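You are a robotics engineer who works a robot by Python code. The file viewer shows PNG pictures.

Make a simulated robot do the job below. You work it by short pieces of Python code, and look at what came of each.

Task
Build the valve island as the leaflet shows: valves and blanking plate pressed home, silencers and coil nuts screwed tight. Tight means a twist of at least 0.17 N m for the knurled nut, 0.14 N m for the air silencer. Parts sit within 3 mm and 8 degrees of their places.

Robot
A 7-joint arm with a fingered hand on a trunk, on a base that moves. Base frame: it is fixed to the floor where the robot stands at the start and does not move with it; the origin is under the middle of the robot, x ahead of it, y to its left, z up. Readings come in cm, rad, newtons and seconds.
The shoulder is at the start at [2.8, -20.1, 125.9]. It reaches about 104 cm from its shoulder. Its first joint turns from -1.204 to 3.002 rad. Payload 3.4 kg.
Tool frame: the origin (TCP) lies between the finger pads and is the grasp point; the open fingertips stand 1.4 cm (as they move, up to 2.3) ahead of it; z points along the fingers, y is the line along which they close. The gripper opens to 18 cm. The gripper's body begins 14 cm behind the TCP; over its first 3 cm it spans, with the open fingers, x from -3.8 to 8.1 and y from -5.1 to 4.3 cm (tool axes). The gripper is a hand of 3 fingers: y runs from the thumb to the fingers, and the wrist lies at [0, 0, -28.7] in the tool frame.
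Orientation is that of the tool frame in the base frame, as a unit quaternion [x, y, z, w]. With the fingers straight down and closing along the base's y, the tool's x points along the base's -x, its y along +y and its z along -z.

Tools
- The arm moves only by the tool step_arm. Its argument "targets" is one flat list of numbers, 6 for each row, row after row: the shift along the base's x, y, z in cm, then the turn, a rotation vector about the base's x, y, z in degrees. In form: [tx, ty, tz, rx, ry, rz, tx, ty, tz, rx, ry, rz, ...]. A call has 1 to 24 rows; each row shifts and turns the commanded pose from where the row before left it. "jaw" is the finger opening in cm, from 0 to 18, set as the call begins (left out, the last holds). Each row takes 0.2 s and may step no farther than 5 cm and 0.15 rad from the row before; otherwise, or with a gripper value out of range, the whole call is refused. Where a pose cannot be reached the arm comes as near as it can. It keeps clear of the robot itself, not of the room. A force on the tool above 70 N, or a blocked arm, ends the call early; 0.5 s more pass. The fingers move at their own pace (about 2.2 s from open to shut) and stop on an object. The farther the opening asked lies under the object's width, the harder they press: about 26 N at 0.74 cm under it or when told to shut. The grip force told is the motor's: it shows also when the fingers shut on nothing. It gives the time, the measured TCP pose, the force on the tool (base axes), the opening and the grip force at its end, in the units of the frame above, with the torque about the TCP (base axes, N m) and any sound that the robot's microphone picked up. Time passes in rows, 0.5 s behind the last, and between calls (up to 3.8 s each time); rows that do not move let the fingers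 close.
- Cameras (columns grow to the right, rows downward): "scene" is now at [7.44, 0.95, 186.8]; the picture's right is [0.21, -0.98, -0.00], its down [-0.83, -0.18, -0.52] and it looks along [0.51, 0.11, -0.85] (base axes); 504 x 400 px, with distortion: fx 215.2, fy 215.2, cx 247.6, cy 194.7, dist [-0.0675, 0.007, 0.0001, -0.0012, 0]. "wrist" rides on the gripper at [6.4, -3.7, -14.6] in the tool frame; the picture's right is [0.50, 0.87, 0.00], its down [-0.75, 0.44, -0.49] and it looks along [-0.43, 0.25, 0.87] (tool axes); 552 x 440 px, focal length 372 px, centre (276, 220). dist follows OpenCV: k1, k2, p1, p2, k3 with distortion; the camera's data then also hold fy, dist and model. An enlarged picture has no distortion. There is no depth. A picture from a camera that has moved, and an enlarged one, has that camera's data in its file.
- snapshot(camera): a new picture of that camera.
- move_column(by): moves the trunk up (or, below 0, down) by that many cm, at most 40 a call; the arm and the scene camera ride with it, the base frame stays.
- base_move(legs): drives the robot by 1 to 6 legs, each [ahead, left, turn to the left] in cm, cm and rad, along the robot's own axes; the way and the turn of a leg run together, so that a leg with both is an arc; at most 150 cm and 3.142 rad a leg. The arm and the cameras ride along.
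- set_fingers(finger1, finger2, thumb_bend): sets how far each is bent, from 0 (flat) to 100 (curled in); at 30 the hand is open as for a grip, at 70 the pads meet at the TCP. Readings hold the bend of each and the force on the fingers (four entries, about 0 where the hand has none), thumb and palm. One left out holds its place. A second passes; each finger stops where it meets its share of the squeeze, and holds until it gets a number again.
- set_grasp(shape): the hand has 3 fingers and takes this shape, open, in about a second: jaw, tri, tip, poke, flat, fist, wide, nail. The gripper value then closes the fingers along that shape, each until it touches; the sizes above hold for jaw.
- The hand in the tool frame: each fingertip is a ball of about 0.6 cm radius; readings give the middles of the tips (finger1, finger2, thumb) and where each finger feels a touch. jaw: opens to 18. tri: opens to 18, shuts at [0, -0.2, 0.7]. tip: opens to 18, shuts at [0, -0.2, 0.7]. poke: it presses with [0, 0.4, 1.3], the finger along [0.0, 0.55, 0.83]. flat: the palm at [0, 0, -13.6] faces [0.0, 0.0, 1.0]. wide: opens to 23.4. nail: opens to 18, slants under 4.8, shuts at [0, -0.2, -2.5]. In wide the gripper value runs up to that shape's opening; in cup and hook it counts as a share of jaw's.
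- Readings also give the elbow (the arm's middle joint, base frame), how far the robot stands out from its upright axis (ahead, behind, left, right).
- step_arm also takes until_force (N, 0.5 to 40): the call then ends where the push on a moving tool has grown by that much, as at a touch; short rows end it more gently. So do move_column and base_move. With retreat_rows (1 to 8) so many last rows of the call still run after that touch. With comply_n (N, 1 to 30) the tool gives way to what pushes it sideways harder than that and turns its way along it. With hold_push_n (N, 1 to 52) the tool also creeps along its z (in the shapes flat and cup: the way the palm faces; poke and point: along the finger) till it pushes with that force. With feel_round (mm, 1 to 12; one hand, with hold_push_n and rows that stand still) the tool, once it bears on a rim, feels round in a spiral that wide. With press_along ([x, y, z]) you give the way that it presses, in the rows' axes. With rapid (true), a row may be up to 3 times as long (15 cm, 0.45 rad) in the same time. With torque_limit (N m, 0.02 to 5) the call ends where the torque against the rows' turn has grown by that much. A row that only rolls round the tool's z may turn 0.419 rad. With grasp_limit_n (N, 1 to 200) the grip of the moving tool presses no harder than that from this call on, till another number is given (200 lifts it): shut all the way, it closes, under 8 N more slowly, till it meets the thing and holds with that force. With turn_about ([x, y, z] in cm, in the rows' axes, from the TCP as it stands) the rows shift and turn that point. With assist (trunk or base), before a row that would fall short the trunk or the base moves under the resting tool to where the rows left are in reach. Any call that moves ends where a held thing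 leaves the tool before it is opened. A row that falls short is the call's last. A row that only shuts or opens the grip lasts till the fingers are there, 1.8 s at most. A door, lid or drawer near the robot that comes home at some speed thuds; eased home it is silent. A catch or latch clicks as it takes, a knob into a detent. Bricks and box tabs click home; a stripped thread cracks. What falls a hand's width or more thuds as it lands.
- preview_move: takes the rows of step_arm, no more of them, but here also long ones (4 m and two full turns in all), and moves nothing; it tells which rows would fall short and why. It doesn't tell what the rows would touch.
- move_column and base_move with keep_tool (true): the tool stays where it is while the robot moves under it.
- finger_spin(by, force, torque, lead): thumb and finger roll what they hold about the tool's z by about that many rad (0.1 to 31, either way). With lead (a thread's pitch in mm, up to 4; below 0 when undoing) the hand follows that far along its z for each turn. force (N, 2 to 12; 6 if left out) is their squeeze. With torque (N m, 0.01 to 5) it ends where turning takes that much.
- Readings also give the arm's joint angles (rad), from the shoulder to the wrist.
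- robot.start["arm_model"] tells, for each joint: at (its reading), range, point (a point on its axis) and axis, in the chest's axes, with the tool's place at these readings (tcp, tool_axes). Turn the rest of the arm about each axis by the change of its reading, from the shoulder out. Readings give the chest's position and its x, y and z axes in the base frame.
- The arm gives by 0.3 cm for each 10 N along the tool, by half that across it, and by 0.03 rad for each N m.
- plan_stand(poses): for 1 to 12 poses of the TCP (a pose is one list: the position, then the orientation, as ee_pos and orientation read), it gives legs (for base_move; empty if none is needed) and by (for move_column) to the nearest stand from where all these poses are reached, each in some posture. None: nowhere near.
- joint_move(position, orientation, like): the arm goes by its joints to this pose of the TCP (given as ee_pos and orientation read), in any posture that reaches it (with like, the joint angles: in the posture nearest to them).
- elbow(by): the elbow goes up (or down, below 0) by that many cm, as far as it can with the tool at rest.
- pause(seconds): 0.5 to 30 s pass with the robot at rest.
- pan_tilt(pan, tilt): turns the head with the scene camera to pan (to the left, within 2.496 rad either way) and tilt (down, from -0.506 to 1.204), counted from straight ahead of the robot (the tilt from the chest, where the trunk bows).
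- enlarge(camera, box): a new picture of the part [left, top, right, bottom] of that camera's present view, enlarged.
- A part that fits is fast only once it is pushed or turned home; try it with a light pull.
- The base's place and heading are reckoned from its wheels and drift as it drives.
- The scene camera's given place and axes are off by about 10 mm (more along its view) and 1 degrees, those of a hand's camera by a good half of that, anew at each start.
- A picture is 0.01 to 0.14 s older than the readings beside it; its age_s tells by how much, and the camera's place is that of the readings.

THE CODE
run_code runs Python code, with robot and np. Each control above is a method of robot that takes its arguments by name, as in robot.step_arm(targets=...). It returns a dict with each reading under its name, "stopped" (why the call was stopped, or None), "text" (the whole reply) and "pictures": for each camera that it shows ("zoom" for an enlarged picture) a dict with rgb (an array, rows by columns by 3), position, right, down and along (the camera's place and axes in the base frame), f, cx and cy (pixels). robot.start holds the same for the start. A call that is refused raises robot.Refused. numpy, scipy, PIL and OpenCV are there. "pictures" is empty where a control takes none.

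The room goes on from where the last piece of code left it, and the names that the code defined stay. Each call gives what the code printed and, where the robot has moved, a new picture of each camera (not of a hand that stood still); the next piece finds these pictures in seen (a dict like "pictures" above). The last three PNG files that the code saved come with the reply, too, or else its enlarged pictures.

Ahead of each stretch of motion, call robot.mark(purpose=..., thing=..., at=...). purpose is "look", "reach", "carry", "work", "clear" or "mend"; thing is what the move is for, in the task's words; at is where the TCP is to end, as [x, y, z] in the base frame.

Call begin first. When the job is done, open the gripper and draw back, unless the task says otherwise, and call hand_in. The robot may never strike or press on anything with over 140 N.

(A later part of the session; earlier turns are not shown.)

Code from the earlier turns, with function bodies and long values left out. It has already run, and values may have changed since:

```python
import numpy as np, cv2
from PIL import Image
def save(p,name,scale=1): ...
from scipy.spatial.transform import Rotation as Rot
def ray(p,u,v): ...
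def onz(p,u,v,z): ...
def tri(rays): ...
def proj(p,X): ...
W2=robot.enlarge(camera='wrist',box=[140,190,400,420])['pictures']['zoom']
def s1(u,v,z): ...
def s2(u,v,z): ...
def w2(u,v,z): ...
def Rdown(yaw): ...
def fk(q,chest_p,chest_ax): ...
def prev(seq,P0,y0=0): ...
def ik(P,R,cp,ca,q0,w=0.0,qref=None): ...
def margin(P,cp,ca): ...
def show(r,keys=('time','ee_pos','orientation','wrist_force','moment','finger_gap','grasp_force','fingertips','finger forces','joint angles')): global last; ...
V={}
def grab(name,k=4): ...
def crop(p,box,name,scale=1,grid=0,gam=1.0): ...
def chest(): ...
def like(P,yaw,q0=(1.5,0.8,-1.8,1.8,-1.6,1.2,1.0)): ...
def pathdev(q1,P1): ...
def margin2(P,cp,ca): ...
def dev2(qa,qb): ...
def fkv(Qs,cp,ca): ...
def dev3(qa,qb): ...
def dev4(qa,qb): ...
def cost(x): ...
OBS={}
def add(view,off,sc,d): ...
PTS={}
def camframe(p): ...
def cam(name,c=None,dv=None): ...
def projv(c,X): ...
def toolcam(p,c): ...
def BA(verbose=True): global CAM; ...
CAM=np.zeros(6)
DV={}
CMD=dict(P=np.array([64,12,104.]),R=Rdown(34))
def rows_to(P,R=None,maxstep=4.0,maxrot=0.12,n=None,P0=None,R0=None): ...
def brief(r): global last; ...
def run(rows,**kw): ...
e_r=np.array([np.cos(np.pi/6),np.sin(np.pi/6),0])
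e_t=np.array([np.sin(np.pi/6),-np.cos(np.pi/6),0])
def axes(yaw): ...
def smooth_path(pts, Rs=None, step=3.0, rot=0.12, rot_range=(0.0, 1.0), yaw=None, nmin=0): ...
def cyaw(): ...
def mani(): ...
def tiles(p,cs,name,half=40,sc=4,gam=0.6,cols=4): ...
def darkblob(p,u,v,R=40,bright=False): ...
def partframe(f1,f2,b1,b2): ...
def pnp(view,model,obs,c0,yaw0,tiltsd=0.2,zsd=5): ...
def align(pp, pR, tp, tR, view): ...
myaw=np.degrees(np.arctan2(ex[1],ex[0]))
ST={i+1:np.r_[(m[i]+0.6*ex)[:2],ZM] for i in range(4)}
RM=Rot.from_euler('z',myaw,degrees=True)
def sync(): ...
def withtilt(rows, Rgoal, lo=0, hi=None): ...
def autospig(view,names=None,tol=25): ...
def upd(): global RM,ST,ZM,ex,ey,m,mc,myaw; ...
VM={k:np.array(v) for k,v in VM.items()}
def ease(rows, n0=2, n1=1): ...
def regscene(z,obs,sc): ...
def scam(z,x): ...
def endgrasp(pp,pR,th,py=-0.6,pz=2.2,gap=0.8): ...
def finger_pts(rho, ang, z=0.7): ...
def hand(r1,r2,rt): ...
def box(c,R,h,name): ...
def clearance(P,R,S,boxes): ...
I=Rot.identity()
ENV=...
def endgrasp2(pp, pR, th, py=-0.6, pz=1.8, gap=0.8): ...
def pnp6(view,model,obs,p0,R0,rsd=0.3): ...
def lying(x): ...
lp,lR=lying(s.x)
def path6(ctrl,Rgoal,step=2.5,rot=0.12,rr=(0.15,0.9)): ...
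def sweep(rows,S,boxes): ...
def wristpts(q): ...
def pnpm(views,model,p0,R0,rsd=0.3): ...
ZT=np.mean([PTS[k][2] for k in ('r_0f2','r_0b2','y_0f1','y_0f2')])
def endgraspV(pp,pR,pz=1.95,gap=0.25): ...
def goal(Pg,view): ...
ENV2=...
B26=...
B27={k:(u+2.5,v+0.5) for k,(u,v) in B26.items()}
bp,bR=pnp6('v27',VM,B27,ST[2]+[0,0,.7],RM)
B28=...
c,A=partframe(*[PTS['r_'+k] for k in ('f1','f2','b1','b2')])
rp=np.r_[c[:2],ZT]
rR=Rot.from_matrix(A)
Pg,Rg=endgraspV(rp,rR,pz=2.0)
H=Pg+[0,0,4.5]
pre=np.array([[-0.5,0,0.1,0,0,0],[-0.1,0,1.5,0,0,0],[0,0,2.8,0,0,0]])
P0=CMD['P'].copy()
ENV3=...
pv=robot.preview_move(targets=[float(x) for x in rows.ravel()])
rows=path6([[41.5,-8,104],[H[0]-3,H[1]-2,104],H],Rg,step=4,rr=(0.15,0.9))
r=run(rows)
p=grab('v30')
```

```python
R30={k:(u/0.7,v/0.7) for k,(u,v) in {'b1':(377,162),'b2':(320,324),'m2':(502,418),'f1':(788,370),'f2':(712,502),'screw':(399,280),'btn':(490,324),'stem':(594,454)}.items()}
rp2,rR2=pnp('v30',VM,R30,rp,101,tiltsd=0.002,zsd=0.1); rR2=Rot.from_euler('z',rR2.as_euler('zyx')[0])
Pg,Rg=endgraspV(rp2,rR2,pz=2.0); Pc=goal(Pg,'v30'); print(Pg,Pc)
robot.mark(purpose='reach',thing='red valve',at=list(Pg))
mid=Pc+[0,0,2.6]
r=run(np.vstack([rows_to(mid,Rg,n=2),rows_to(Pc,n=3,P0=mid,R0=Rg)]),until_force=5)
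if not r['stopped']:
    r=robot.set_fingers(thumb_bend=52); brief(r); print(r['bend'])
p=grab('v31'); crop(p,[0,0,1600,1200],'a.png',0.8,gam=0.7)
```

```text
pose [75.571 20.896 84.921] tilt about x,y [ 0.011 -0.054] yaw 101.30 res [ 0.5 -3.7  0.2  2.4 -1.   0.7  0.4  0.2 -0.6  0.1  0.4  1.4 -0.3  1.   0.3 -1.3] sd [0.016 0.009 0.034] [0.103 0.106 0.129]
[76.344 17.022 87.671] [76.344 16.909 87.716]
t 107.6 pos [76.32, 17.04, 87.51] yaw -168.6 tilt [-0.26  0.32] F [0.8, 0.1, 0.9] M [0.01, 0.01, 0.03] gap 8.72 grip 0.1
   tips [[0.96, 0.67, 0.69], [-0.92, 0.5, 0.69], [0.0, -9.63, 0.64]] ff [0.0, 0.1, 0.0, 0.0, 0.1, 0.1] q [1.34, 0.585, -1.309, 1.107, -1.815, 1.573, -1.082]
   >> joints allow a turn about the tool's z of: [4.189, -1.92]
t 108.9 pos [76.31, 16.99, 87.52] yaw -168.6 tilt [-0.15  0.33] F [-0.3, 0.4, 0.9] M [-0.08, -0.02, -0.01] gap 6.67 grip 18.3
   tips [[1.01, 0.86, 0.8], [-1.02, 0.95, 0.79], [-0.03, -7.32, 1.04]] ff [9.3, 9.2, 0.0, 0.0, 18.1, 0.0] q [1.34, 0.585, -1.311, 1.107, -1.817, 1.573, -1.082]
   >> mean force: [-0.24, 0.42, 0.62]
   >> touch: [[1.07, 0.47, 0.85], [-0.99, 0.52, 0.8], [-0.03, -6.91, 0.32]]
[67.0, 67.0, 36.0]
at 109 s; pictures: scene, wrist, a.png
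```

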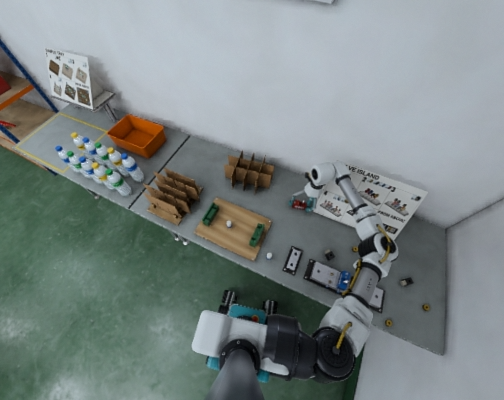

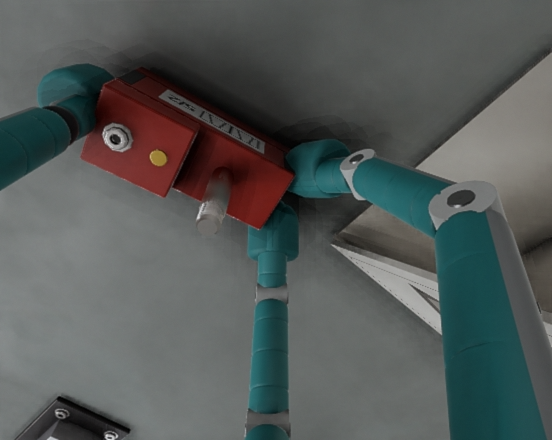

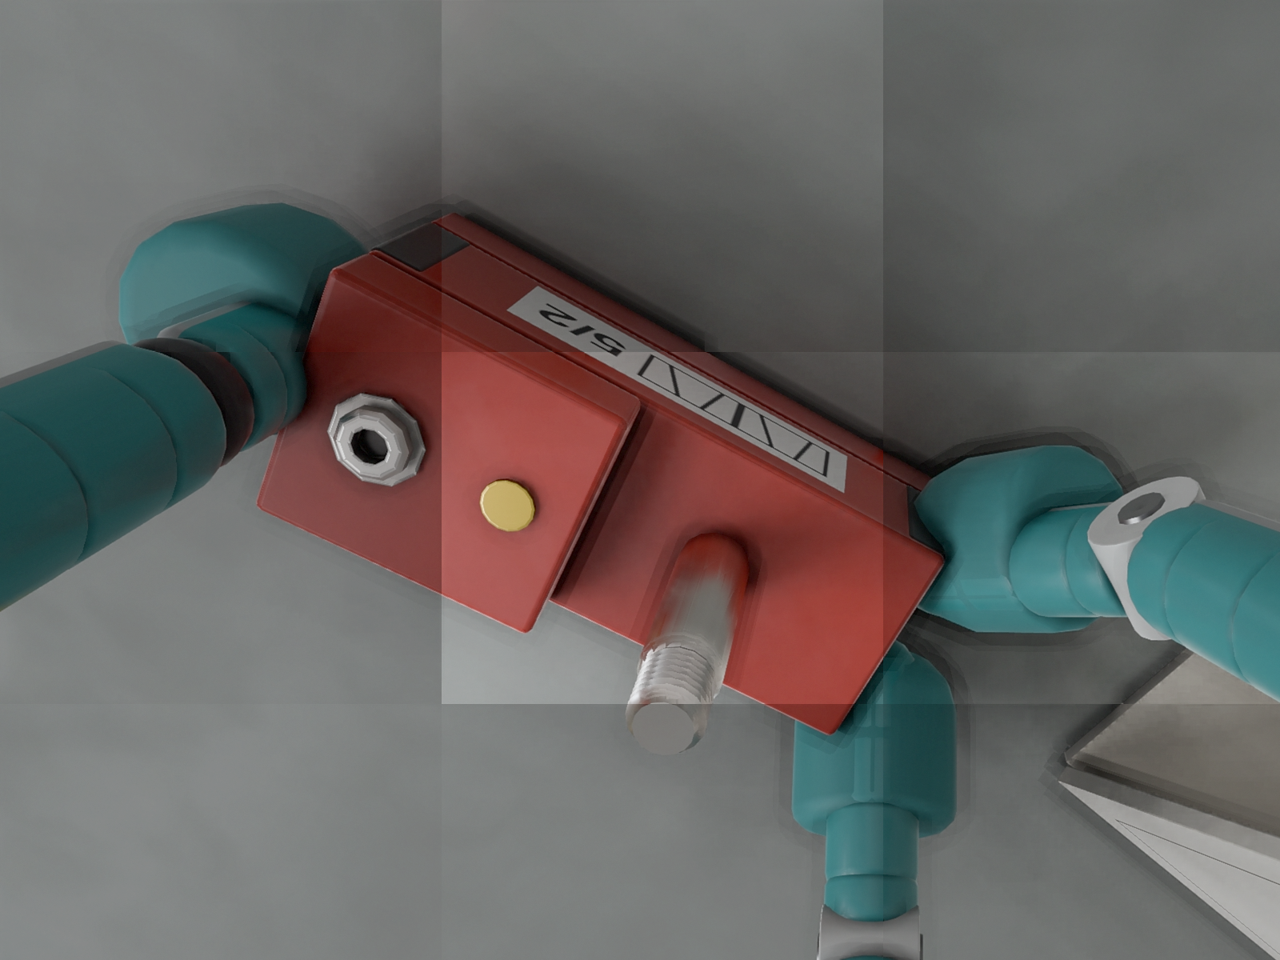

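```python
R31={k:(u/0.8,v/0.8) for k,(u,v) in {'b1':(332,270),'b2':(256,506),'m2':(527,633),'f1':(946,561),'f2':(831,736),'screw':(369,446),'btn':(508,505),'stem':(663,729)}.items()}
rp3,rR3=pnp6('v31',VM,R31,rp2,rR2)
Pn,Rn=align(rp3,rR3,ST[1]+[0,0,2.2],RM,'v31'); print(Pn)
Rn=Rdown(90+myaw+ (np.degrees((Rn*Rdown(90+myaw).inv()).as_rotvec()[2])))
rows=ease(path6([[76.3,17,99],[Pn[0]+4,Pn[1]+8,99],[Pn[0],Pn[1]+0.3,99],Pn],Rn,step=3.3,rot=0.14,rr=(0.2,0.85)),2,2); print(len(rows))
Rt=Rot.from_quat(V['v31']['Q']); held=[(Rt.inv().apply(rp3+rR3.apply([x,y,z])-V['v31']['P']),0.05,'valve') for x in (-3.7,0,3.7) for y in (-1.5,1.5) for z in (-.1,3.8)]
print(sweep(rows,hand(1.1,1.1,7.4)+held,ENV3+[ENV[3],box([90,-8,95],I,[14,20.5,10],'leaflet')]))
pv=robot.preview_move(targets=[float(x) for x in rows.ravel()]); print(pv['text'])
if 'every row' in pv['text']:
    robot.mark(purpose='carry',thing='red valve',at=list(Pn))
    r=run(rows)
    p=grab('v32'); crop(p,[0,0,2208,1500],'a.png',0.7,gam=0.7)
```

```text
pose [75.717 20.343 84.989] rot from guess [ 0.593 -0.179  0.154] res [ 0.8 -2.7 -0.4 -0.5  0.5  2.  -1.1 -1.6  0.3 -0.6  1.1  0.8 -0.2  2.5 -0.9  0. ] sd [0.018 0.012 0.021] [0.182 0.218 0.122]
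[42.044 -3.004 93.513]
20
{'manifold': (2.16, 'valve', 19), 'blank': (5.9, 'f1', 19), 'holder': (9.81, 'valve', 11), 'yellow': (9.07, 'f1', 19), 'bstem': (2.6, 'f1', 19), 'bblock': (1.84, 'valve', 19), 'coilA': (4.59, 'valve', 19), 'leaflet': (-0.82, 'f1', 3)}
every row is in reach
fingertips at the last pose, as now bent (base frame): [[41.2, -3.8, 92.6], [41.2, -1.8, 92.6], [49.4, -3.1, 92.3]]
t 113.4 pos [42.1, -2.96, 93.33] yaw 88.4 tilt [0. 0.] F [-0.4, -1.0, -1.6] M [0.01, 0.06, -0.03] gap 6.66 grip 18.8
   tips [[1.01, 0.86, 0.8], [-0.98, 0.91, 0.79], [-0.02, -7.4, 1.13]] ff [9.3, 9.3, 0.0, 0.1, 18.6, 0.0] q [1.094, 1.595, -1.192, 2.361, -1.656, 1.478, 0.993]
   >> touch: [[0.98, 0.4, 0.75], [-1.04, 0.41, 0.82], [0.03, -6.99, 0.27]]
   >> joints allow a turn about the tool's z of: [1.92, -3.84]
at 113 s; pictures: scene, wrist, a.png
```

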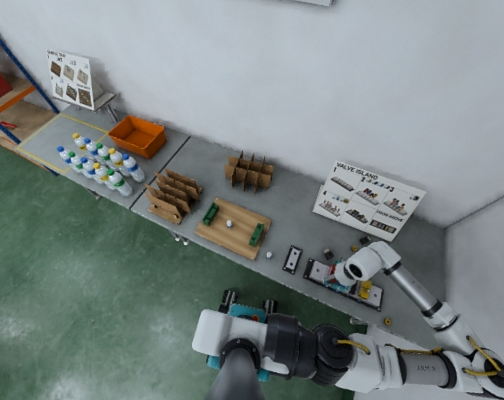

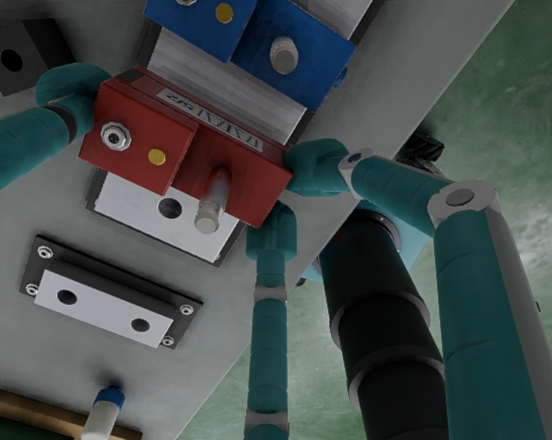

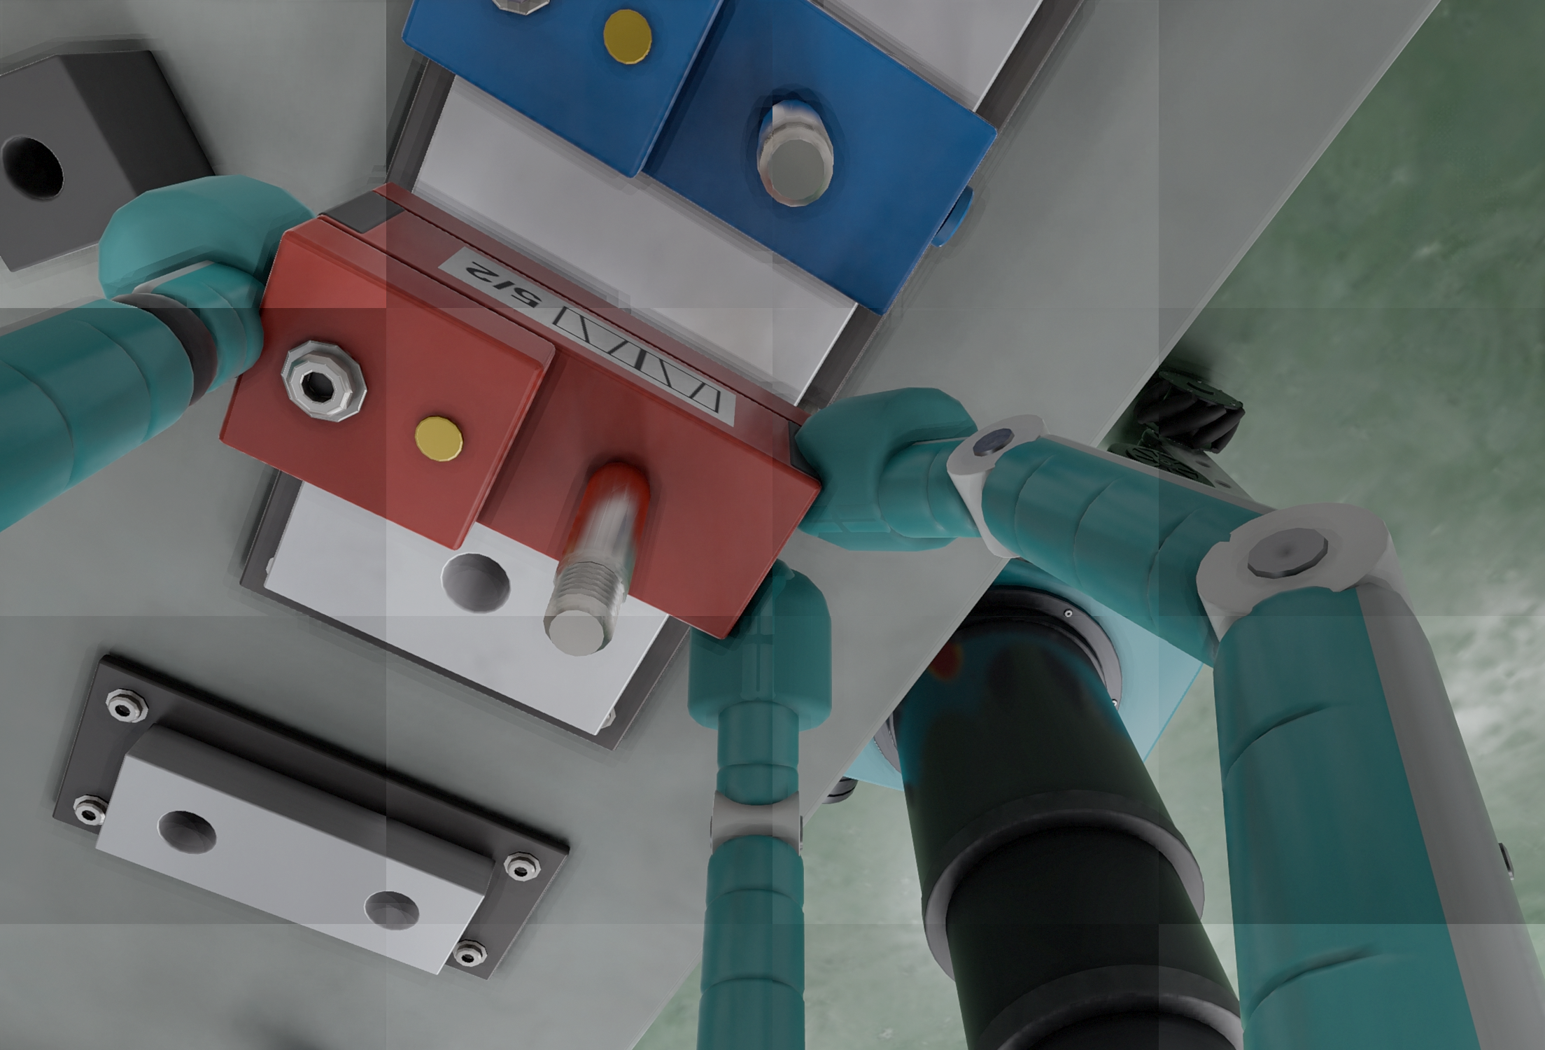

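```python
OBS['v32']={}; add('v32',(0,0),0.7,dict(cLF=(595,735),cLB=(263,587),holeL=(476,583),h2=(187,832),h1=(392,911),hs1=(124,708),coilA=(32,168)))
BA(False); upd(); print(DV['v32'])
R32={k:(u/0.7,v/0.7) for k,(u,v) in {'b1':(284,232),'b2':(218,437),'m2':(457,550),'f1':(822,488),'f2':(724,640),'screw':(317,386),'btn':(439,439),'stem':(576,633),'0b1':(388,183)}.items()}
rp4,rR4=pnp6('v32',VM,R32,ST[1]+[0,0,2.2],RM); print(ST[1])
Pn,Rn=align(rp4,rR4,ST[1]+[0,0,1.25],RM,'v32'); zhome=last['ee_pos'][2]+(Pn[2]-CMD['P'][2])-1.15; print(Pn,zhome)
if np.linalg.norm((Pn-CMD['P'])[:2])<0.6:
    robot.mark(purpose='carry',thing='red valve',at=[Pn[0],Pn[1],zhome])
    r=run(np.vstack([rows_to(Pn,Rn,n=3),np.tile([0,0,-0.15,0,0,0],(9,1))]),until_force=5)
    print('above home',r['ee_pos'][2]-zhome)
    if r['ee_pos'][2]-zhome<0.72:
        robot.mark(purpose='work',thing='red valve',at=[Pn[0],Pn[1],zhome])
        r=run(np.zeros((10,6)),hold_push_n=21,press_along=[0,0,-1])
    p=grab('v33'); crop(p,[0,0,2208,1500],'a.png',0.7,gam=0.7)
```

```text
[-0.001 -0.     0.     0.005 -0.035 -0.043]
pose [45.323 -2.997 90.876] rot from guess [-0.211 -0.665  0.105] res [ 1.2 -3.  -0.9  2.8 -0.9  2.6 -0.3 -3.3 -2.1  0.   1.2  1.2  0.1  1.  -0.8 -0.2  2.  -1.2] sd [0.01  0.014 0.02 ] [0.173 0.138 0.113]
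[45.388 -3.088 88.553]
[42.138 -3.098 92.477] 91.14392285605537
t 116.2 pos [42.02, -2.97, 91.76] yaw 88.4 tilt [-0.24  0.25] F [-1.8, 1.0, -1.2] M [0.03, 0.04, 0.01] gap 6.66 grip 18.8
   tips [[1.01, 0.86, 0.8], [-0.98, 0.91, 0.79], [0.06, -7.32, 1.16]] ff [9.9, 9.8, 0.0, 0.1, 17.8, 0.0] q [1.065, 1.588, -1.213, 2.346, -1.689, 1.442, 0.986]
   >> touch: [[0.9, 0.48, 0.72], [-1.04, 0.4, 0.73], [-0.03, -7.06, 0.29]]
   >> joints allow a turn about the tool's z of: [1.92, -3.84]
   >> stopped in row 11: the force on the tool changed by as much as was asked; the commanded pose now lies on the row's line, as far along as the tool got
   stopped: stopped in row 11: the force on the tool changed by as much as was asked; the commanded pose now lies on the row's line, as far along as the tool got
above home 0.6160771439446364
t 118.5 pos [42.1, -3.03, 90.88] yaw 88.5 tilt [0.65 0.15] F [-4.7, -0.2, 17.9] M [0.0, -0.32, 0.01] gap 6.66 grip 19.7
   tips [[0.88, 0.74, 0.76], [-0.92, 0.85, 0.73], [-0.09, -7.41, 1.03]] ff [10.8, 10.7, 0.1, 0.0, 17.8, 0.0] q [1.045, 1.592, -1.223, 2.346, -1.717, 1.412, 0.988]
   >> mean force: [-3.57, 0.02, 12.38]
   >> touch: [[0.91, 0.42, 0.69], [-0.86, 0.45, 0.69], [0.01, -7.0, -0.12]]
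   >> joints allow a turn about the tool's z of: [1.92, -3.84]
   >> heard: snap
   stopped: None
at 119 s; pictures: scene, wrist, a.png
```

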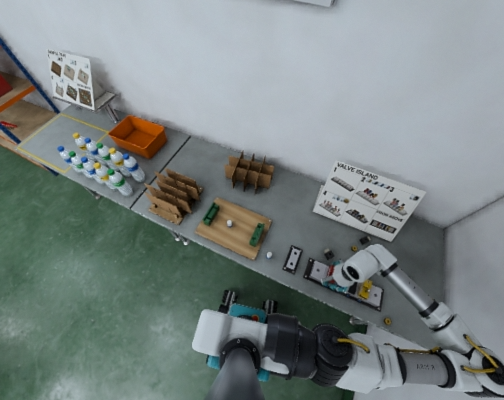

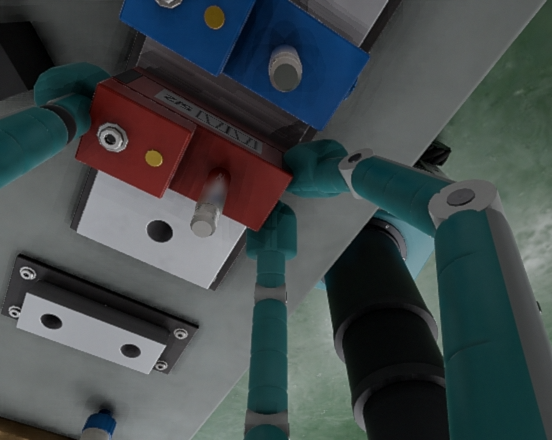

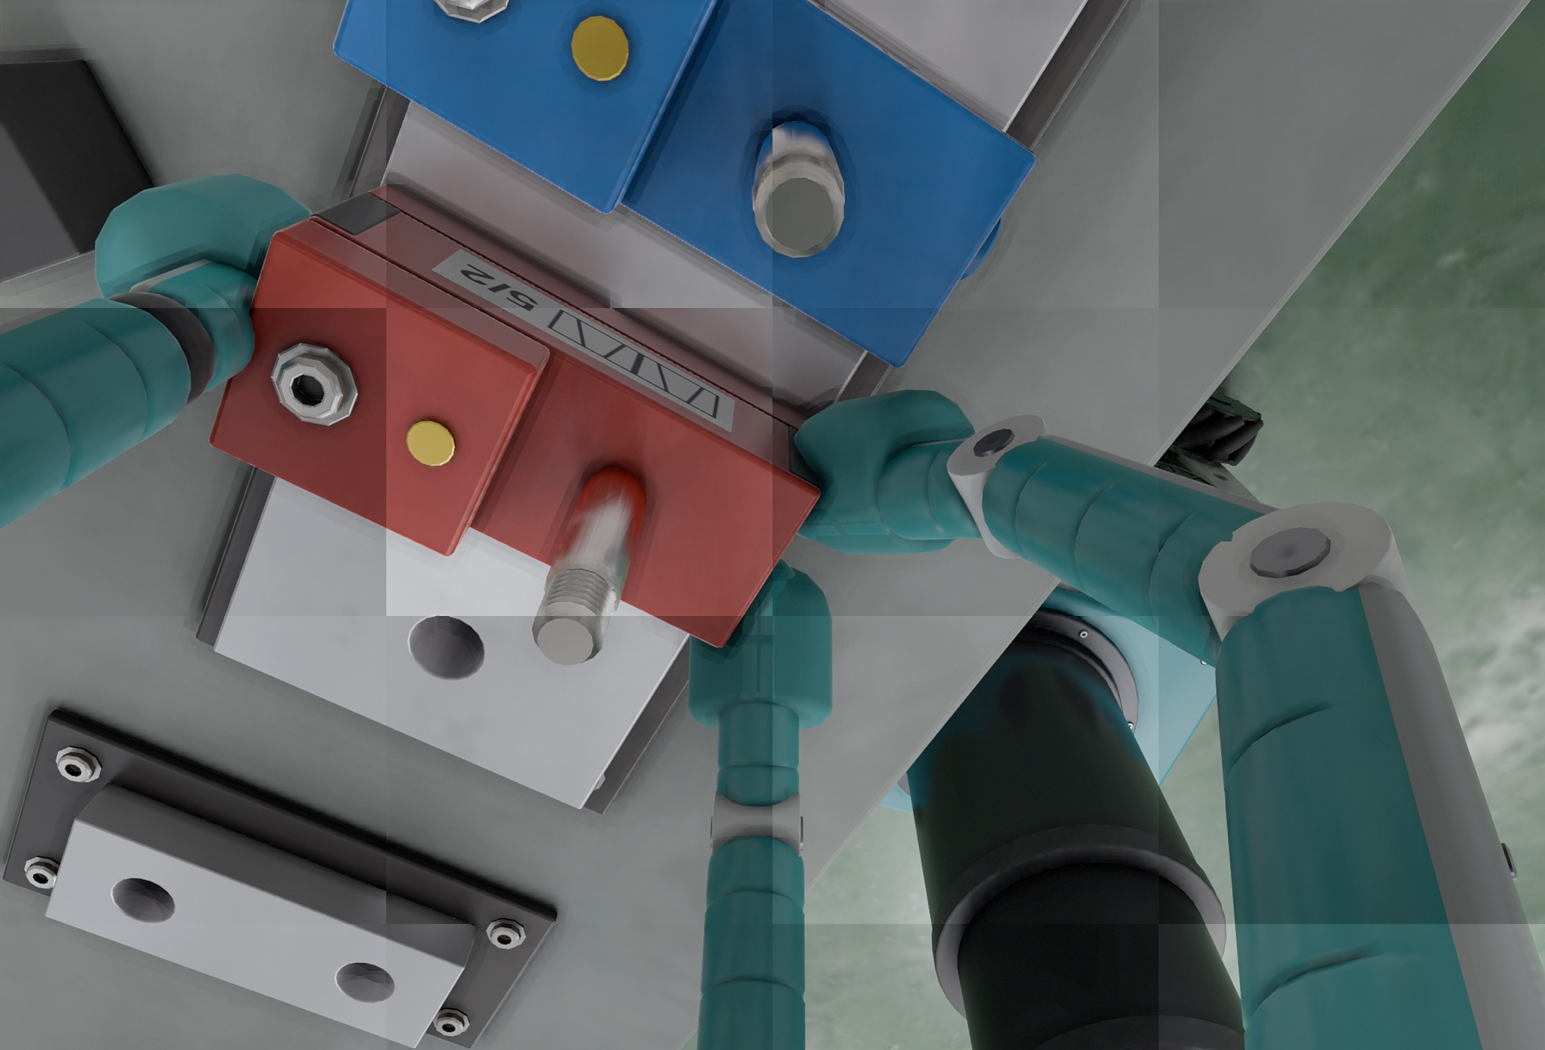

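```python
OBS['v33']={}; add('v33',(0,0),0.7,dict(cLF=(582,809),cLB=(214,651),holeL=(446,647),h2=(143,900),h1=(365,982),hs1=(75,768)))
BA(False); upd()
R33={k:(u/0.7,v/0.7) for k,(u,v) in {'b1':(272,235),'b2':(208,441),'m2':(450,556),'f1':(821,492),'f2':(722,648),'screw':(307,390),'btn':(430,443),'stem':(565,642),'0b1':(382,186)}.items()}
pnp6('v33',VM,R33,ST[1],RM); print(ST[1])
def sheet(items,name,sc=3,gam=0.5):
    ims=[]
    for v,(l,t,w,h) in items:
        a=np.asarray(Image.fromarray(V[v]['rgb']).crop((l,t,l+w,t+h))); a=(255*(a/255.)**gam).astype(np.uint8)
        ims.append(cv2.resize(a,None,fx=sc,fy=sc,interpolation=cv2.INTER_CUBIC))
    Hh=max(i.shape[0] for i in ims); Image.fromarray(np.hstack([np.pad(i,((0,Hh-i.shape[0]),(0,0),(0,0))) for i in ims])).save(name)
sheet([('v1',(1100,880,200,200)),('v1',(490,880,200,200))],'a.png',3.5)
sheet([('v9',(1370,1420,280,320))],'b.png',3)
Image.fromarray((255*(W2['rgb'][170:270,135:235]/255.)**0.5).astype(np.uint8)).resize((700,700),Image.BICUBIC).save('c.png')
```

```text
pose [45.44  -3.012 88.615] rot from guess [-0.087 -0.456  0.487] res [ 1.3 -3.9 -1.   4.3 -1.1  2.8 -0.9 -2.1 -1.9 -1.2  0.2  1.5  0.5  2.1 -0.4 -1.3  3.2 -2.1] sd [0.01  0.014 0.02 ] [0.171 0.135 0.113]
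[45.391 -3.089 88.551]
at 119 s; pictures: a.png, b.png, c.png
```

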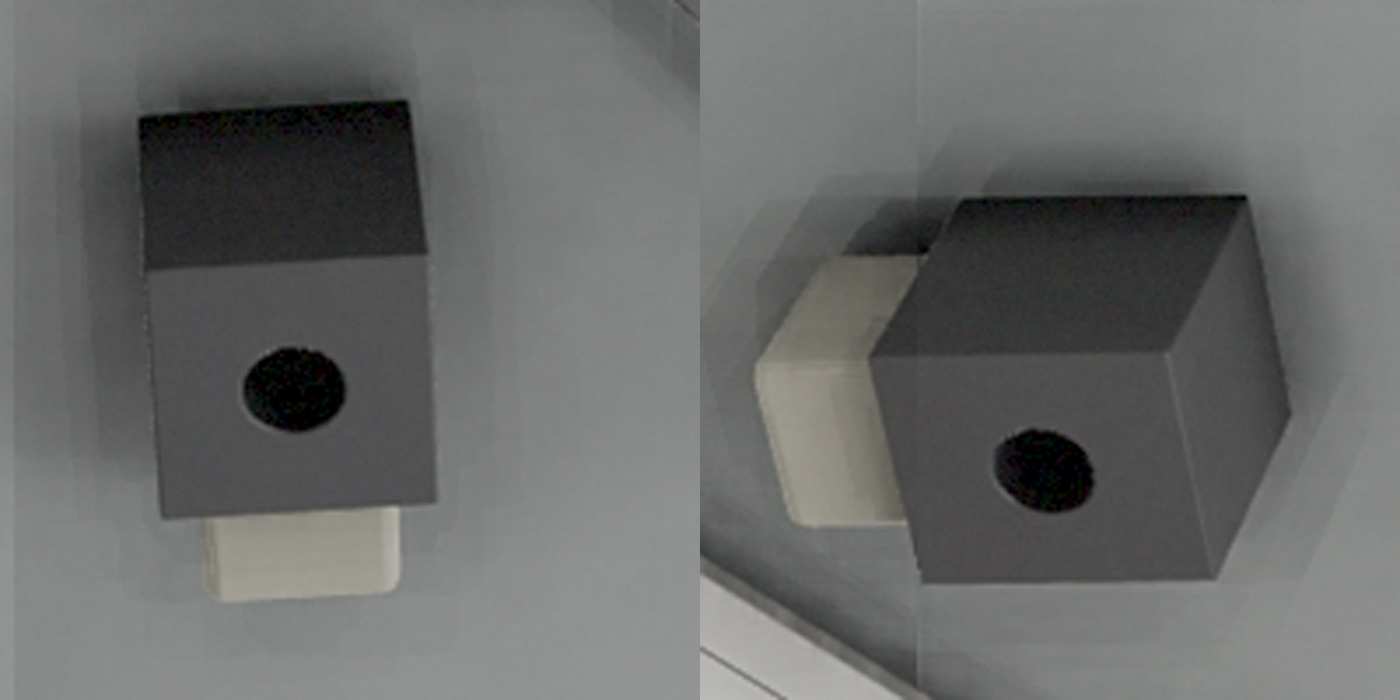

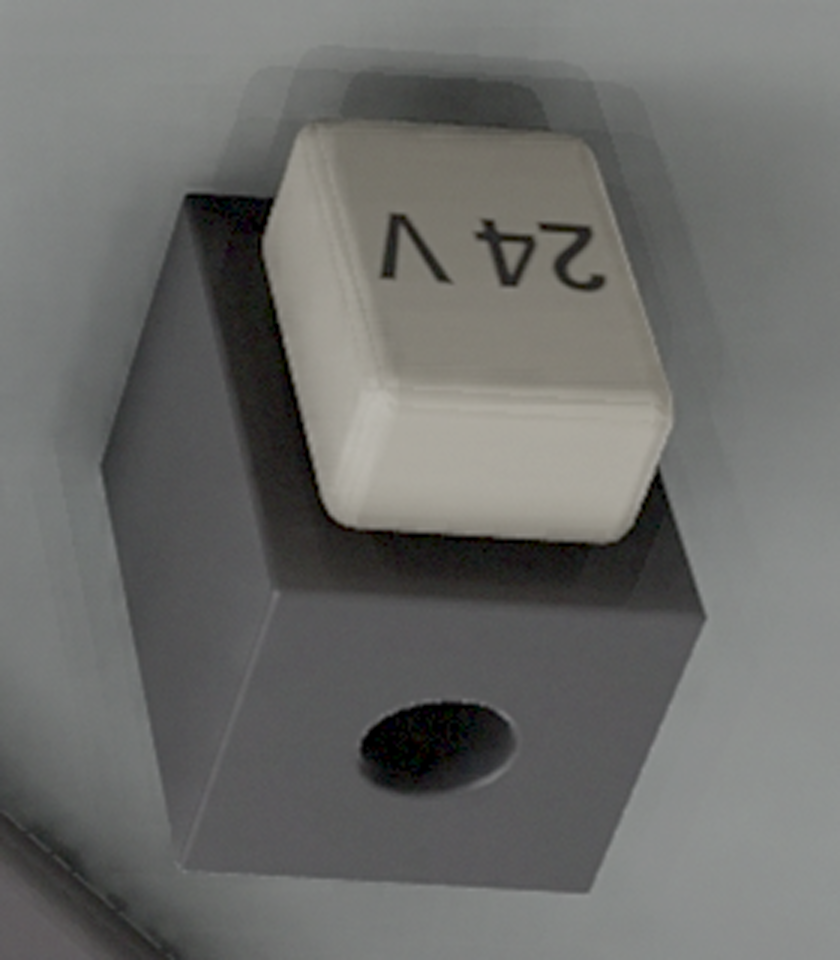

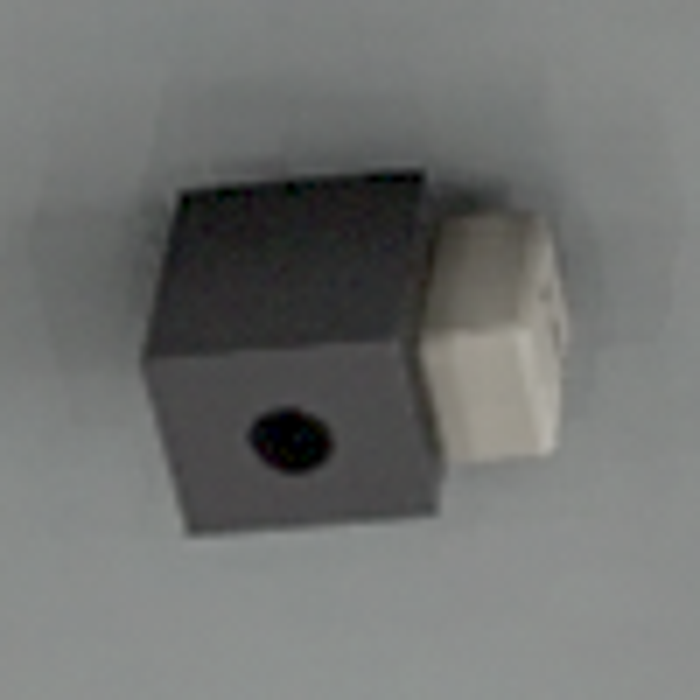

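```python
c1=cam('v1'); c9=cam('v9')
f1=lambda u,v:(1100+u/3.5,880+v/3.5); f9=lambda u,v:(1370+u/3,1420+v/3); fb=lambda u,v:(490+(u-700)/3.5,880+v/3.5)
T_={}
for k,a,b in [('bA',(147,269),(589,893)),('bB',(428,254),(184,868)),('fA',(162,519),(707,615)),('fB',(437,502),(277,591)),('0bB',(408,100),(101,464)),('hole',(295,390),(438,748)),('pA',(210,601),(675,402)),('pB',(403,592),(375,388))]:
    T_[k],e=tri([ray(c1,*f1(*a)),ray(c9,*f9(*b))]); print(k,T_[k],round(e[0],3))
c,A=partframe(T_['fA'],T_['fB'],T_['bA'],T_['bB']); c[2]=T_['0bB'][2]; print(c,np.degrees(np.arctan2(A[1,0],A[0,0])),{k:(v-c)@A for k,v in T_.items()})
zt=T_['hole'][2]
o,d=ray(c9,*f9(303,119)); s_=((T_['pB']-o)@A[:,0])/(d@A[:,0]); print('plug bottom',(o+s_*d-c)@A)
print('hole dia',np.linalg.norm(onz(c1,*f1(243,391),zt)-onz(c1,*f1(347,389),zt)))
cA=(c.copy(),np.degrees(np.arctan2(A[1,0],A[0,0])))
P_=[onz(c1,*fb(*a),zt) for a in [(870,356),(921,583),(1169,352),(1216,581)]]; c,A=partframe(*P_); cB=(np.r_[c[:2],cA[0][2]],np.degrees(np.arctan2(A[1,0],A[0,0]))); print(cB)
V['v0b']=dict(W2,P=V['v0']['P'],Q=V['v0']['Q']); DV['v0b']=DV['v0']; c0=cam('v0b'); f0=lambda u,v:(135+u/7,170+v/7)
P_=[onz(c0,*f0(*a),zt) for a in [(400,341),(440,516),(143,359),(187,536)]]; c,A=partframe(*P_); cC=(np.r_[c[:2],cA[0][2]],np.degrees(np.arctan2(A[1,0],A[0,0]))); print(cC)
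print('nutC',onz(c0,244/2.2,215/2.2,PTS['nutA'][2]),PTS['nutA'],PTS['nutB'],'stem dia',np.linalg.norm(onz(cam('v14'),497/.8,772/.8,lp[2])-onz(cam('v14'),560/.8,790/.8,lp[2])))
```

```text
bA [55.155 -3.094 87.942] 0.022
bB [53.242 -1.146 87.942] 0.02
fA [57.27  -1.003 87.931] 0.01
fB [55.317  0.935 87.934] 0.008
0bB [53.239 -1.128 84.997] 0.006
hole [55.245 -1.061 87.963] 0.016
pA [57.953  0.284 87.453] 0.003
pB [56.586  1.665 87.494] 0.029
[55.246 -1.077 84.997] -135.11695856451956 {'bA': array([1.488, 1.365, 2.944]), 'bB': array([ 1.469, -1.365,  2.945]), 'fA': array([-1.486,  1.376,  2.933]), 'fB': array([-1.47 , -1.376,  2.937]), '0bB': array([ 1.458, -1.381,  0.   ]), 'hole': array([-0.01 , -0.013,  2.965]), 'pA': array([-2.878,  0.946,  2.456]), 'pB': array([-2.884, -0.998,  2.497])}
plug bottom [-2.884 -0.983  0.498]
hole dia 1.0237934491979683
(array([ 69.471, -16.097,  84.997]), np.float64(131.5002120131167))
(array([ 57.308, -37.803,  84.997]), np.float64(-54.691456474540516))
nutC [ 49.217 -47.279  86.198] [ 63.632 -12.23   86.198] [ 36.797 -31.708  86.003] stem dia 0.8305137773125862
at 119 s; pictures: none, as the robot has not moved
```

```python
CM={'b2':[1.48,1.372,2.95],'b1':[1.48,-1.372,2.95],'f2':[-1.48,1.372,2.95],'f1':[-1.48,-1.372,2.95],'hole':[0,0,2.95],'0b2':[1.48,1.372,0],'0b1':[1.48,-1.372,0],'0f2':[-1.48,1.372,0],'0f1':[-1.48,-1.372,0]}
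CM={k:np.array(v) for k,v in CM.items()}
def Rz(a): return Rot.from_euler('z',a,degrees=True)
def coilgrasp(c,d,flip,gap=0.27,pz=2.1):
    # flip=True: fingers on the coil's right (-y) side
    s=-1 if flip else 1
    return c+Rz(d).apply([0,s*(1.375+gap),pz+0.72]),Rdown(d+(180 if flip else 0))
Pg,Rg=coilgrasp(cA[0],cA[1],True); H=Pg+[0,0,4.2]; print(Pg)
robot.mark(purpose='clear',thing='red valve',at=[41.7,-3,97.5])
r=run([[-0.05,0,0.45,0,0,0],[-0.05,0,0.4,0,0,0]],grasp_limit_n=15)
r=robot.set_fingers(finger1=65,finger2=65,thumb_bend=30); brief(r); sync()
pre=np.array([[-0.2,0,0.8,0,0,0],[0,0,2.4,0,0,0],[0,0,3,0,0,0]]); P0=CMD['P'].copy(); CMD['P']=P0+pre[:,:3].sum(0)
rows=np.vstack([pre,path6([[42,-3,101],[H[0],H[1],101],H],Rg,step=3.5,rr=(0.15,0.9))]); CMD['P']=P0
ENV4=ENV3+[box(ST[1]+RM.apply([-1.2,0,3.5]),RM,[.45,.45,3.5],'rstem'),box(ST[1]+RM.apply([2.05,0,2]),RM,[1.65,1.5,2.1],'rblock')]
print(len(rows),sweep(rows,hand(1.8,1.8,9.6),ENV4))
pv=robot.preview_move(targets=[float(x) for x in rows.ravel()]); print(pv['text'])
if 'every row' in pv['text']:
    robot.mark(purpose='reach',thing='coil',at=list(H))
    r=run(rows)
    r=robot.set_fingers(finger1=68,finger2=68,thumb_bend=53); brief(r)
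    p=grab('v34'); crop(p,[0,0,2208,1500],'a.png',0.7,gam=0.6)
```

```text
[54.085  0.088 87.817]
t 119.4 pos [42.34, -3.04, 91.04] yaw 88.4 tilt [-0.08  0.24] F [2.6, 0.9, 0.8] M [0.01, -0.12, 0.07] gap 6.79 grip 9.2
   tips [[0.95, 1.12, 0.81], [-0.92, 1.08, 0.84], [0.05, -7.21, 1.01]] ff [3.7, 3.9, 0.1, 0.0, 11.4, 0.0] q [1.047, 1.588, -1.216, 2.34, -1.703, 1.422, 0.981]
   >> touch: [[0.98, 0.61, 0.81], [-0.97, 0.62, 0.79], [0.03, -6.83, 0.35]]
   >> joints allow a turn about the tool's z of: [1.92, -3.84]
t 120.7 pos [42.04, -3.0, 90.99] yaw 88.4 tilt [-0.57  0.09] F [-0.8, -0.9, 0.1] M [-0.01, 0.0, 0.0] gap 8.95 grip 0.0
   tips [[1.29, 0.96, 0.84], [-1.33, 1.02, 0.79], [-0.05, -9.27, 0.92]] ff [0.1, 0.0, 0.1, 0.0, 0.0, 0.0] q [1.045, 1.587, -1.22, 2.34, -1.7, 1.426, 0.984]
   >> mean force: [2.06, 0.14, 1.12]
11 {'manifold': (2.51, 'f1', 10), 'blank': (7.73, 'f1', 2), 'holder': (10.01, 'f2', 10), 'yellow': (9.64, 'f1', 2), 'bstem': (2.92, 'f1', 2), 'bblock': (4.99, 'f1', 10), 'rstem': (2.33, 'f1', 4), 'rblock': (0.67, 'f1', 10)}
every row is in reach
fingertips at the last pose, as now bent (base frame): [[52.3, -0.2, 91.2], [54.3, 1.7, 91.2], [60.6, -6.6, 91.1]]
t 123.6 pos [54.16, 0.19, 91.99] yaw 44.7 tilt [-0.19  0.17] F [-0.7, -1.2, 1.2] M [-0.04, 0.01, 0.0] gap 9.14 grip 0.2
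   tips [[1.51, 0.86, 0.83], [-1.47, 0.9, 0.75], [0.04, -9.53, 0.66]] ff [0.0, 0.1, 0.1, 0.0, 0.0, 0.0] q [1.136, 1.29, -1.164, 2.011, -1.703, 1.588, 1.676]
   >> joints allow a turn about the tool's z of: [1.222, -4.538]
t 124.9 pos [54.15, 0.15, 91.96] yaw 44.7 tilt [0.12 0.3 ] F [-0.6, 0.2, -0.3] M [0.01, 0.01, 0.02] gap 5.0 grip 0.0
   tips [[0.95, 0.46, 0.71], [-0.94, 0.48, 0.73], [-0.02, -5.85, 1.0]] ff [0.0, 0.0, 0.0, 0.0, 0.1, 0.1] q [1.134, 1.293, -1.162, 2.012, -1.703, 1.585, 1.677]
   >> mean force: [0.0, -0.03, 0.19]
at 125 s; pictures: scene, wrist, a.png
```

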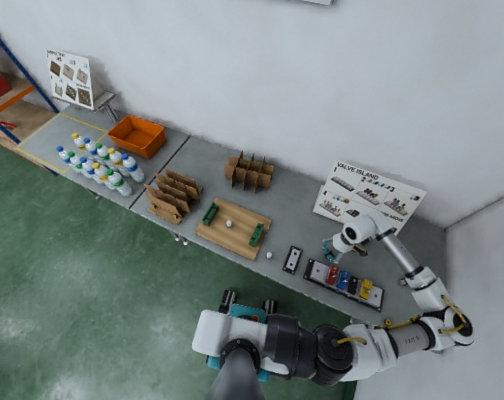

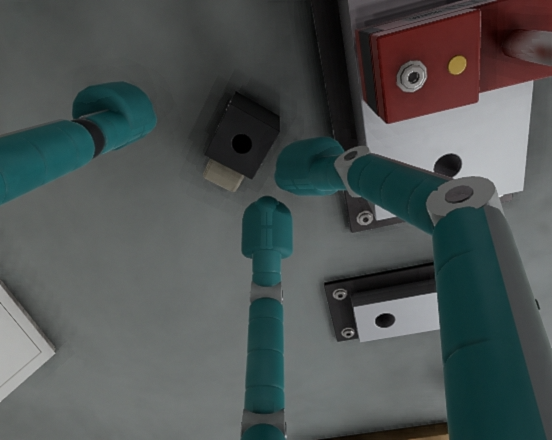

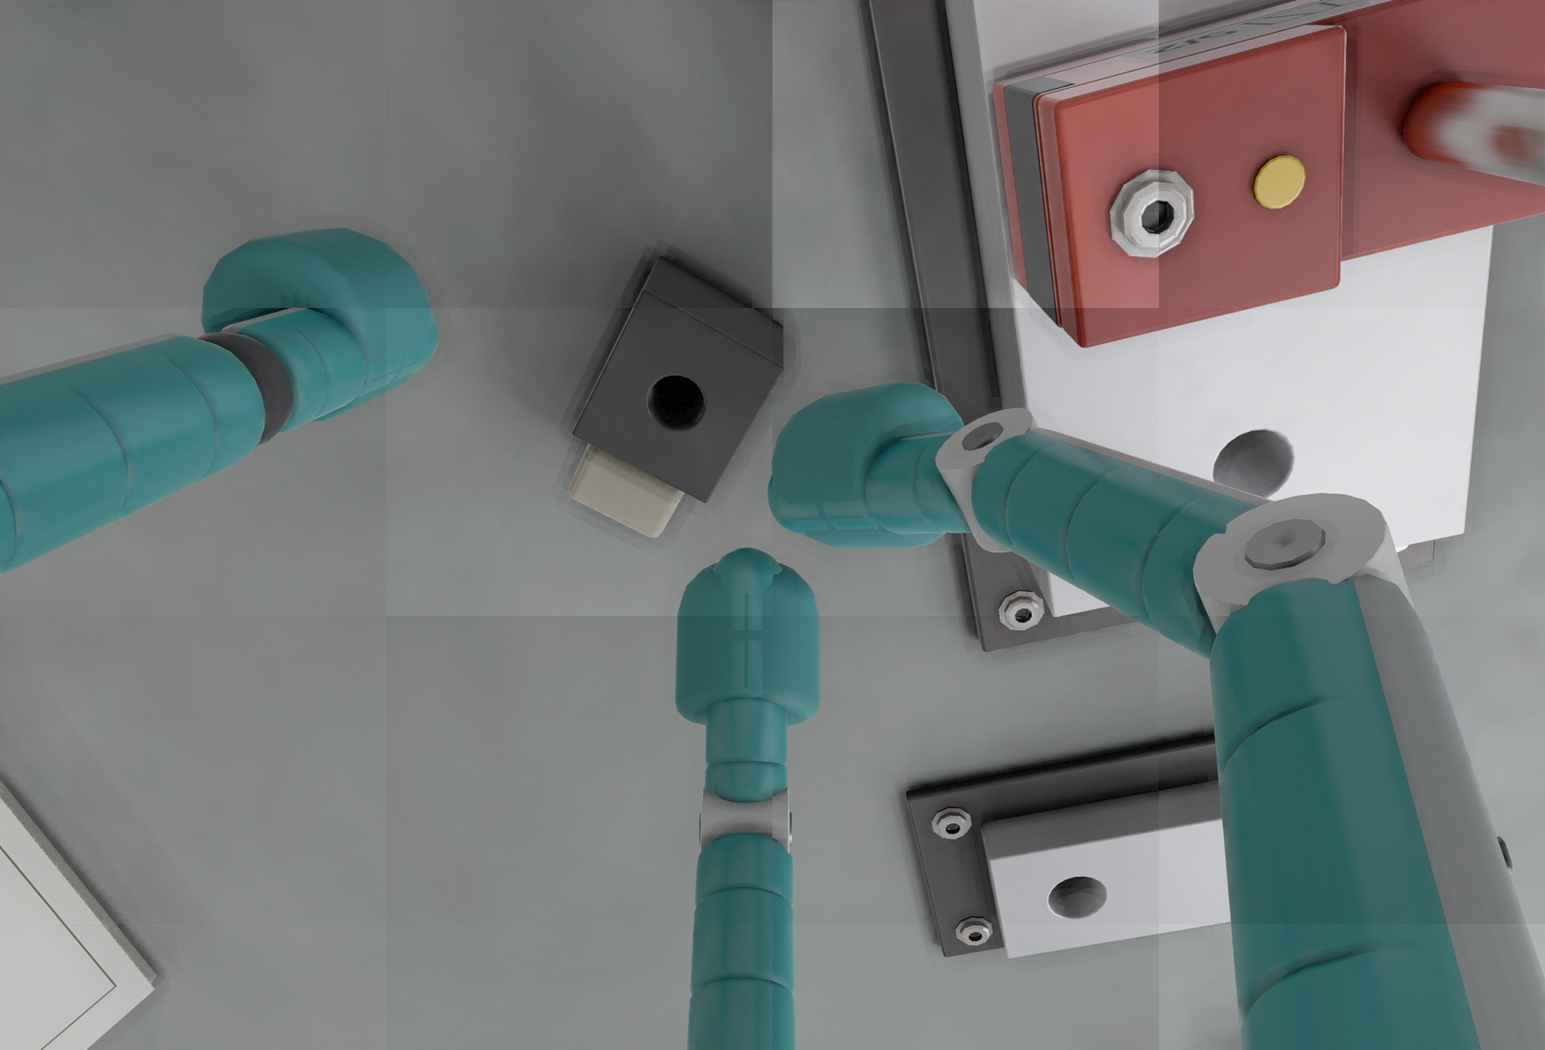

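```python
tc=toolcam(V['v34'],CAM)
for nm,(u,v),w in [('dip',(982,435),0.82),('pip',(1285,543),1.0)]:
    o,d=ray(tc,u/0.7,v/0.7); s=(w-o@e_t)/(d@e_t); X=o+s*d; print(nm,X@e_r,X[2])
print([ (round(c[0]/0.866,2),round(c[2],2),r_) for c,r_ in finger_pts(1.1,30)])
C34={k:(u/0.7,v/0.7) for k,(u,v) in {'b2':(642,290),'b1':(784,366),'f2':(572,433),'f1':(706,503),'hole':(676,402),'0b2':(661,256)}.items()}
cp_,cR_=pnp('v34',CM,C34,cA[0],-135,tiltsd=0.002,zsd=0.1); cd=cR_.as_euler('zyx',degrees=True)[0]
RB=[box(ST[1]+RM.apply([2.05,0,2]),RM,[1.65,1.5,1.95],'rblock'),ENV[1]]
for lean in (0,8,12,16):
    Pg,Rg=coilgrasp(cp_,cd,True); L=Rot.from_rotvec(np.radians(-lean)*Rz(cd).apply([0,1,0])); piv=Pg-[0,0,0.72]
    Pl=piv+L.apply([0,0,0.72]); Rl=L*Rg
    print(lean,Rl.as_matrix()[:,2],clearance(Pl,Rl,hand(1.1,1.1,4.5),RB))
```

```text
dip 3.7392824101862168 -2.332282311353305
pip 5.319335185740278 -7.262208841376354
[(np.float64(1.1), np.float64(0.7), 0.62), (np.float64(1.84), np.float64(0.64), 1.15), (np.float64(2.15), np.float64(0.31), 1.15), (np.float64(2.49), np.float64(-0.05), 1.15), (np.float64(2.83), np.float64(-0.42), 1.15), (np.float64(3.15), np.float64(-1.49), 0.7), (np.float64(3.87), np.float64(-2.25), 0.95), (np.float64(4.26), np.float64(-3.49), 0.95), (np.float64(4.65), np.float64(-4.73), 0.95), (np.float64(5.04), np.float64(-5.96), 0.95), (np.float64(5.43), np.float64(-7.2), 0.95), (np.float64(5.43), np.float64(-7.2), 1.1), (np.float64(5.01), np.float64(-8.66), 1.1), (np.float64(4.58), np.float64(-10.12), 1.1), (np.float64(4.15), np.float64(-11.58), 1.1), (np.float64(3.73), np.float64(-13.04), 1.1), (np.float64(3.3), np.float64(-14.5), 1.1)]
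pose [55.271 -1.111 85.032] tilt about x,y [0.042 0.022] yaw -134.70 res [ 1.4 -0.6 -1.   2.1  0.8  1.8  0.  -1.3  0.2 -0.8 -1.6 -1.3] sd [0.014 0.018 0.061] [0.111 0.112 0.252]
0 [ 0.  0. -1.] {'rblock': (-0.24, 'f1'), 'manifold': (0.91, 'f1')}
8 [-0.098 -0.099 -0.99 ] {'rblock': (0.66, 'f1'), 'manifold': (1.1, 'f1')}
12 [-0.146 -0.148 -0.978] {'rblock': (1.06, 'f1'), 'manifold': (1.17, 'f1')}
16 [-0.194 -0.196 -0.961] {'rblock': (1.4, 'f1'), 'manifold': (1.27, 'f1')}
at 125 s; pictures: none, as the robot has not moved
```

```python
def leaned(Pg,Rg,cd,lean):
    L=Rot.from_rotvec(np.radians(-lean)*Rz(cd).apply([0,1,0])); return Pg-[0,0,0.72]+L.apply([0,0,0.72]),L*Rg
Pg,Rg=leaned(*coilgrasp(cp_,cd,True,pz=2.0),cd,10); Pc=goal(Pg,'v34'); print(Pg,Pc)
robot.mark(purpose='reach',thing='coil',at=list(Pg))
mid=Pc+[0,0,2.2]
r=run(np.vstack([rows_to(mid,Rg,n=3),rows_to(Pc,n=3,P0=mid,R0=Rg)]),until_force=5)
if not r['stopped']:
    r=robot.set_fingers(thumb_bend=68); brief(r); print(r['bend'])
p=grab('v35'); crop(p,[400,200,1600,1200],'a.png',1,gam=0.55)
```

```text
[54.19   0.135 87.741] [54.125  0.074 87.798]
t 127.1 pos [53.87, -0.01, 87.82] yaw 45.1 tilt [-6.9  -7.19] F [-0.1, -0.2, -0.2] M [0.02, 0.01, 0.04] gap 3.59 grip 0.1
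   tips [[0.95, 0.46, 0.71], [-0.94, 0.48, 0.73], [-0.01, -4.49, 0.67]] ff [0.1, 0.0, 0.0, 0.1, 0.0, 0.1] q [1.119, 1.15, -1.225, 1.89, -1.77, 1.712, 1.686]
   >> joints allow a turn about the tool's z of: [1.222, -4.538]
t 128.4 pos [53.86, -0.01, 87.87] yaw 45.1 tilt [-6.84 -7.04] F [-0.3, -0.1, 2.0] M [-0.05, -0.03, 0.0] gap 2.35 grip 5.5
   tips [[1.0, 0.71, 0.79], [-1.03, 0.66, 0.82], [0.01, -2.99, 1.05]] ff [3.0, 2.3, 0.0, 0.0, 4.8, 0.0] q [1.121, 1.15, -1.225, 1.89, -1.77, 1.712, 1.686]
   >> mean force: [0.15, -0.13, 0.64]
   >> touch: [[0.98, 0.3, 0.77], [-0.91, 0.16, 0.82], [-0.03, -2.64, 0.98]]
[67.0, 67.0, 62.0]
at 128 s; pictures: scene, wrist, a.png
```

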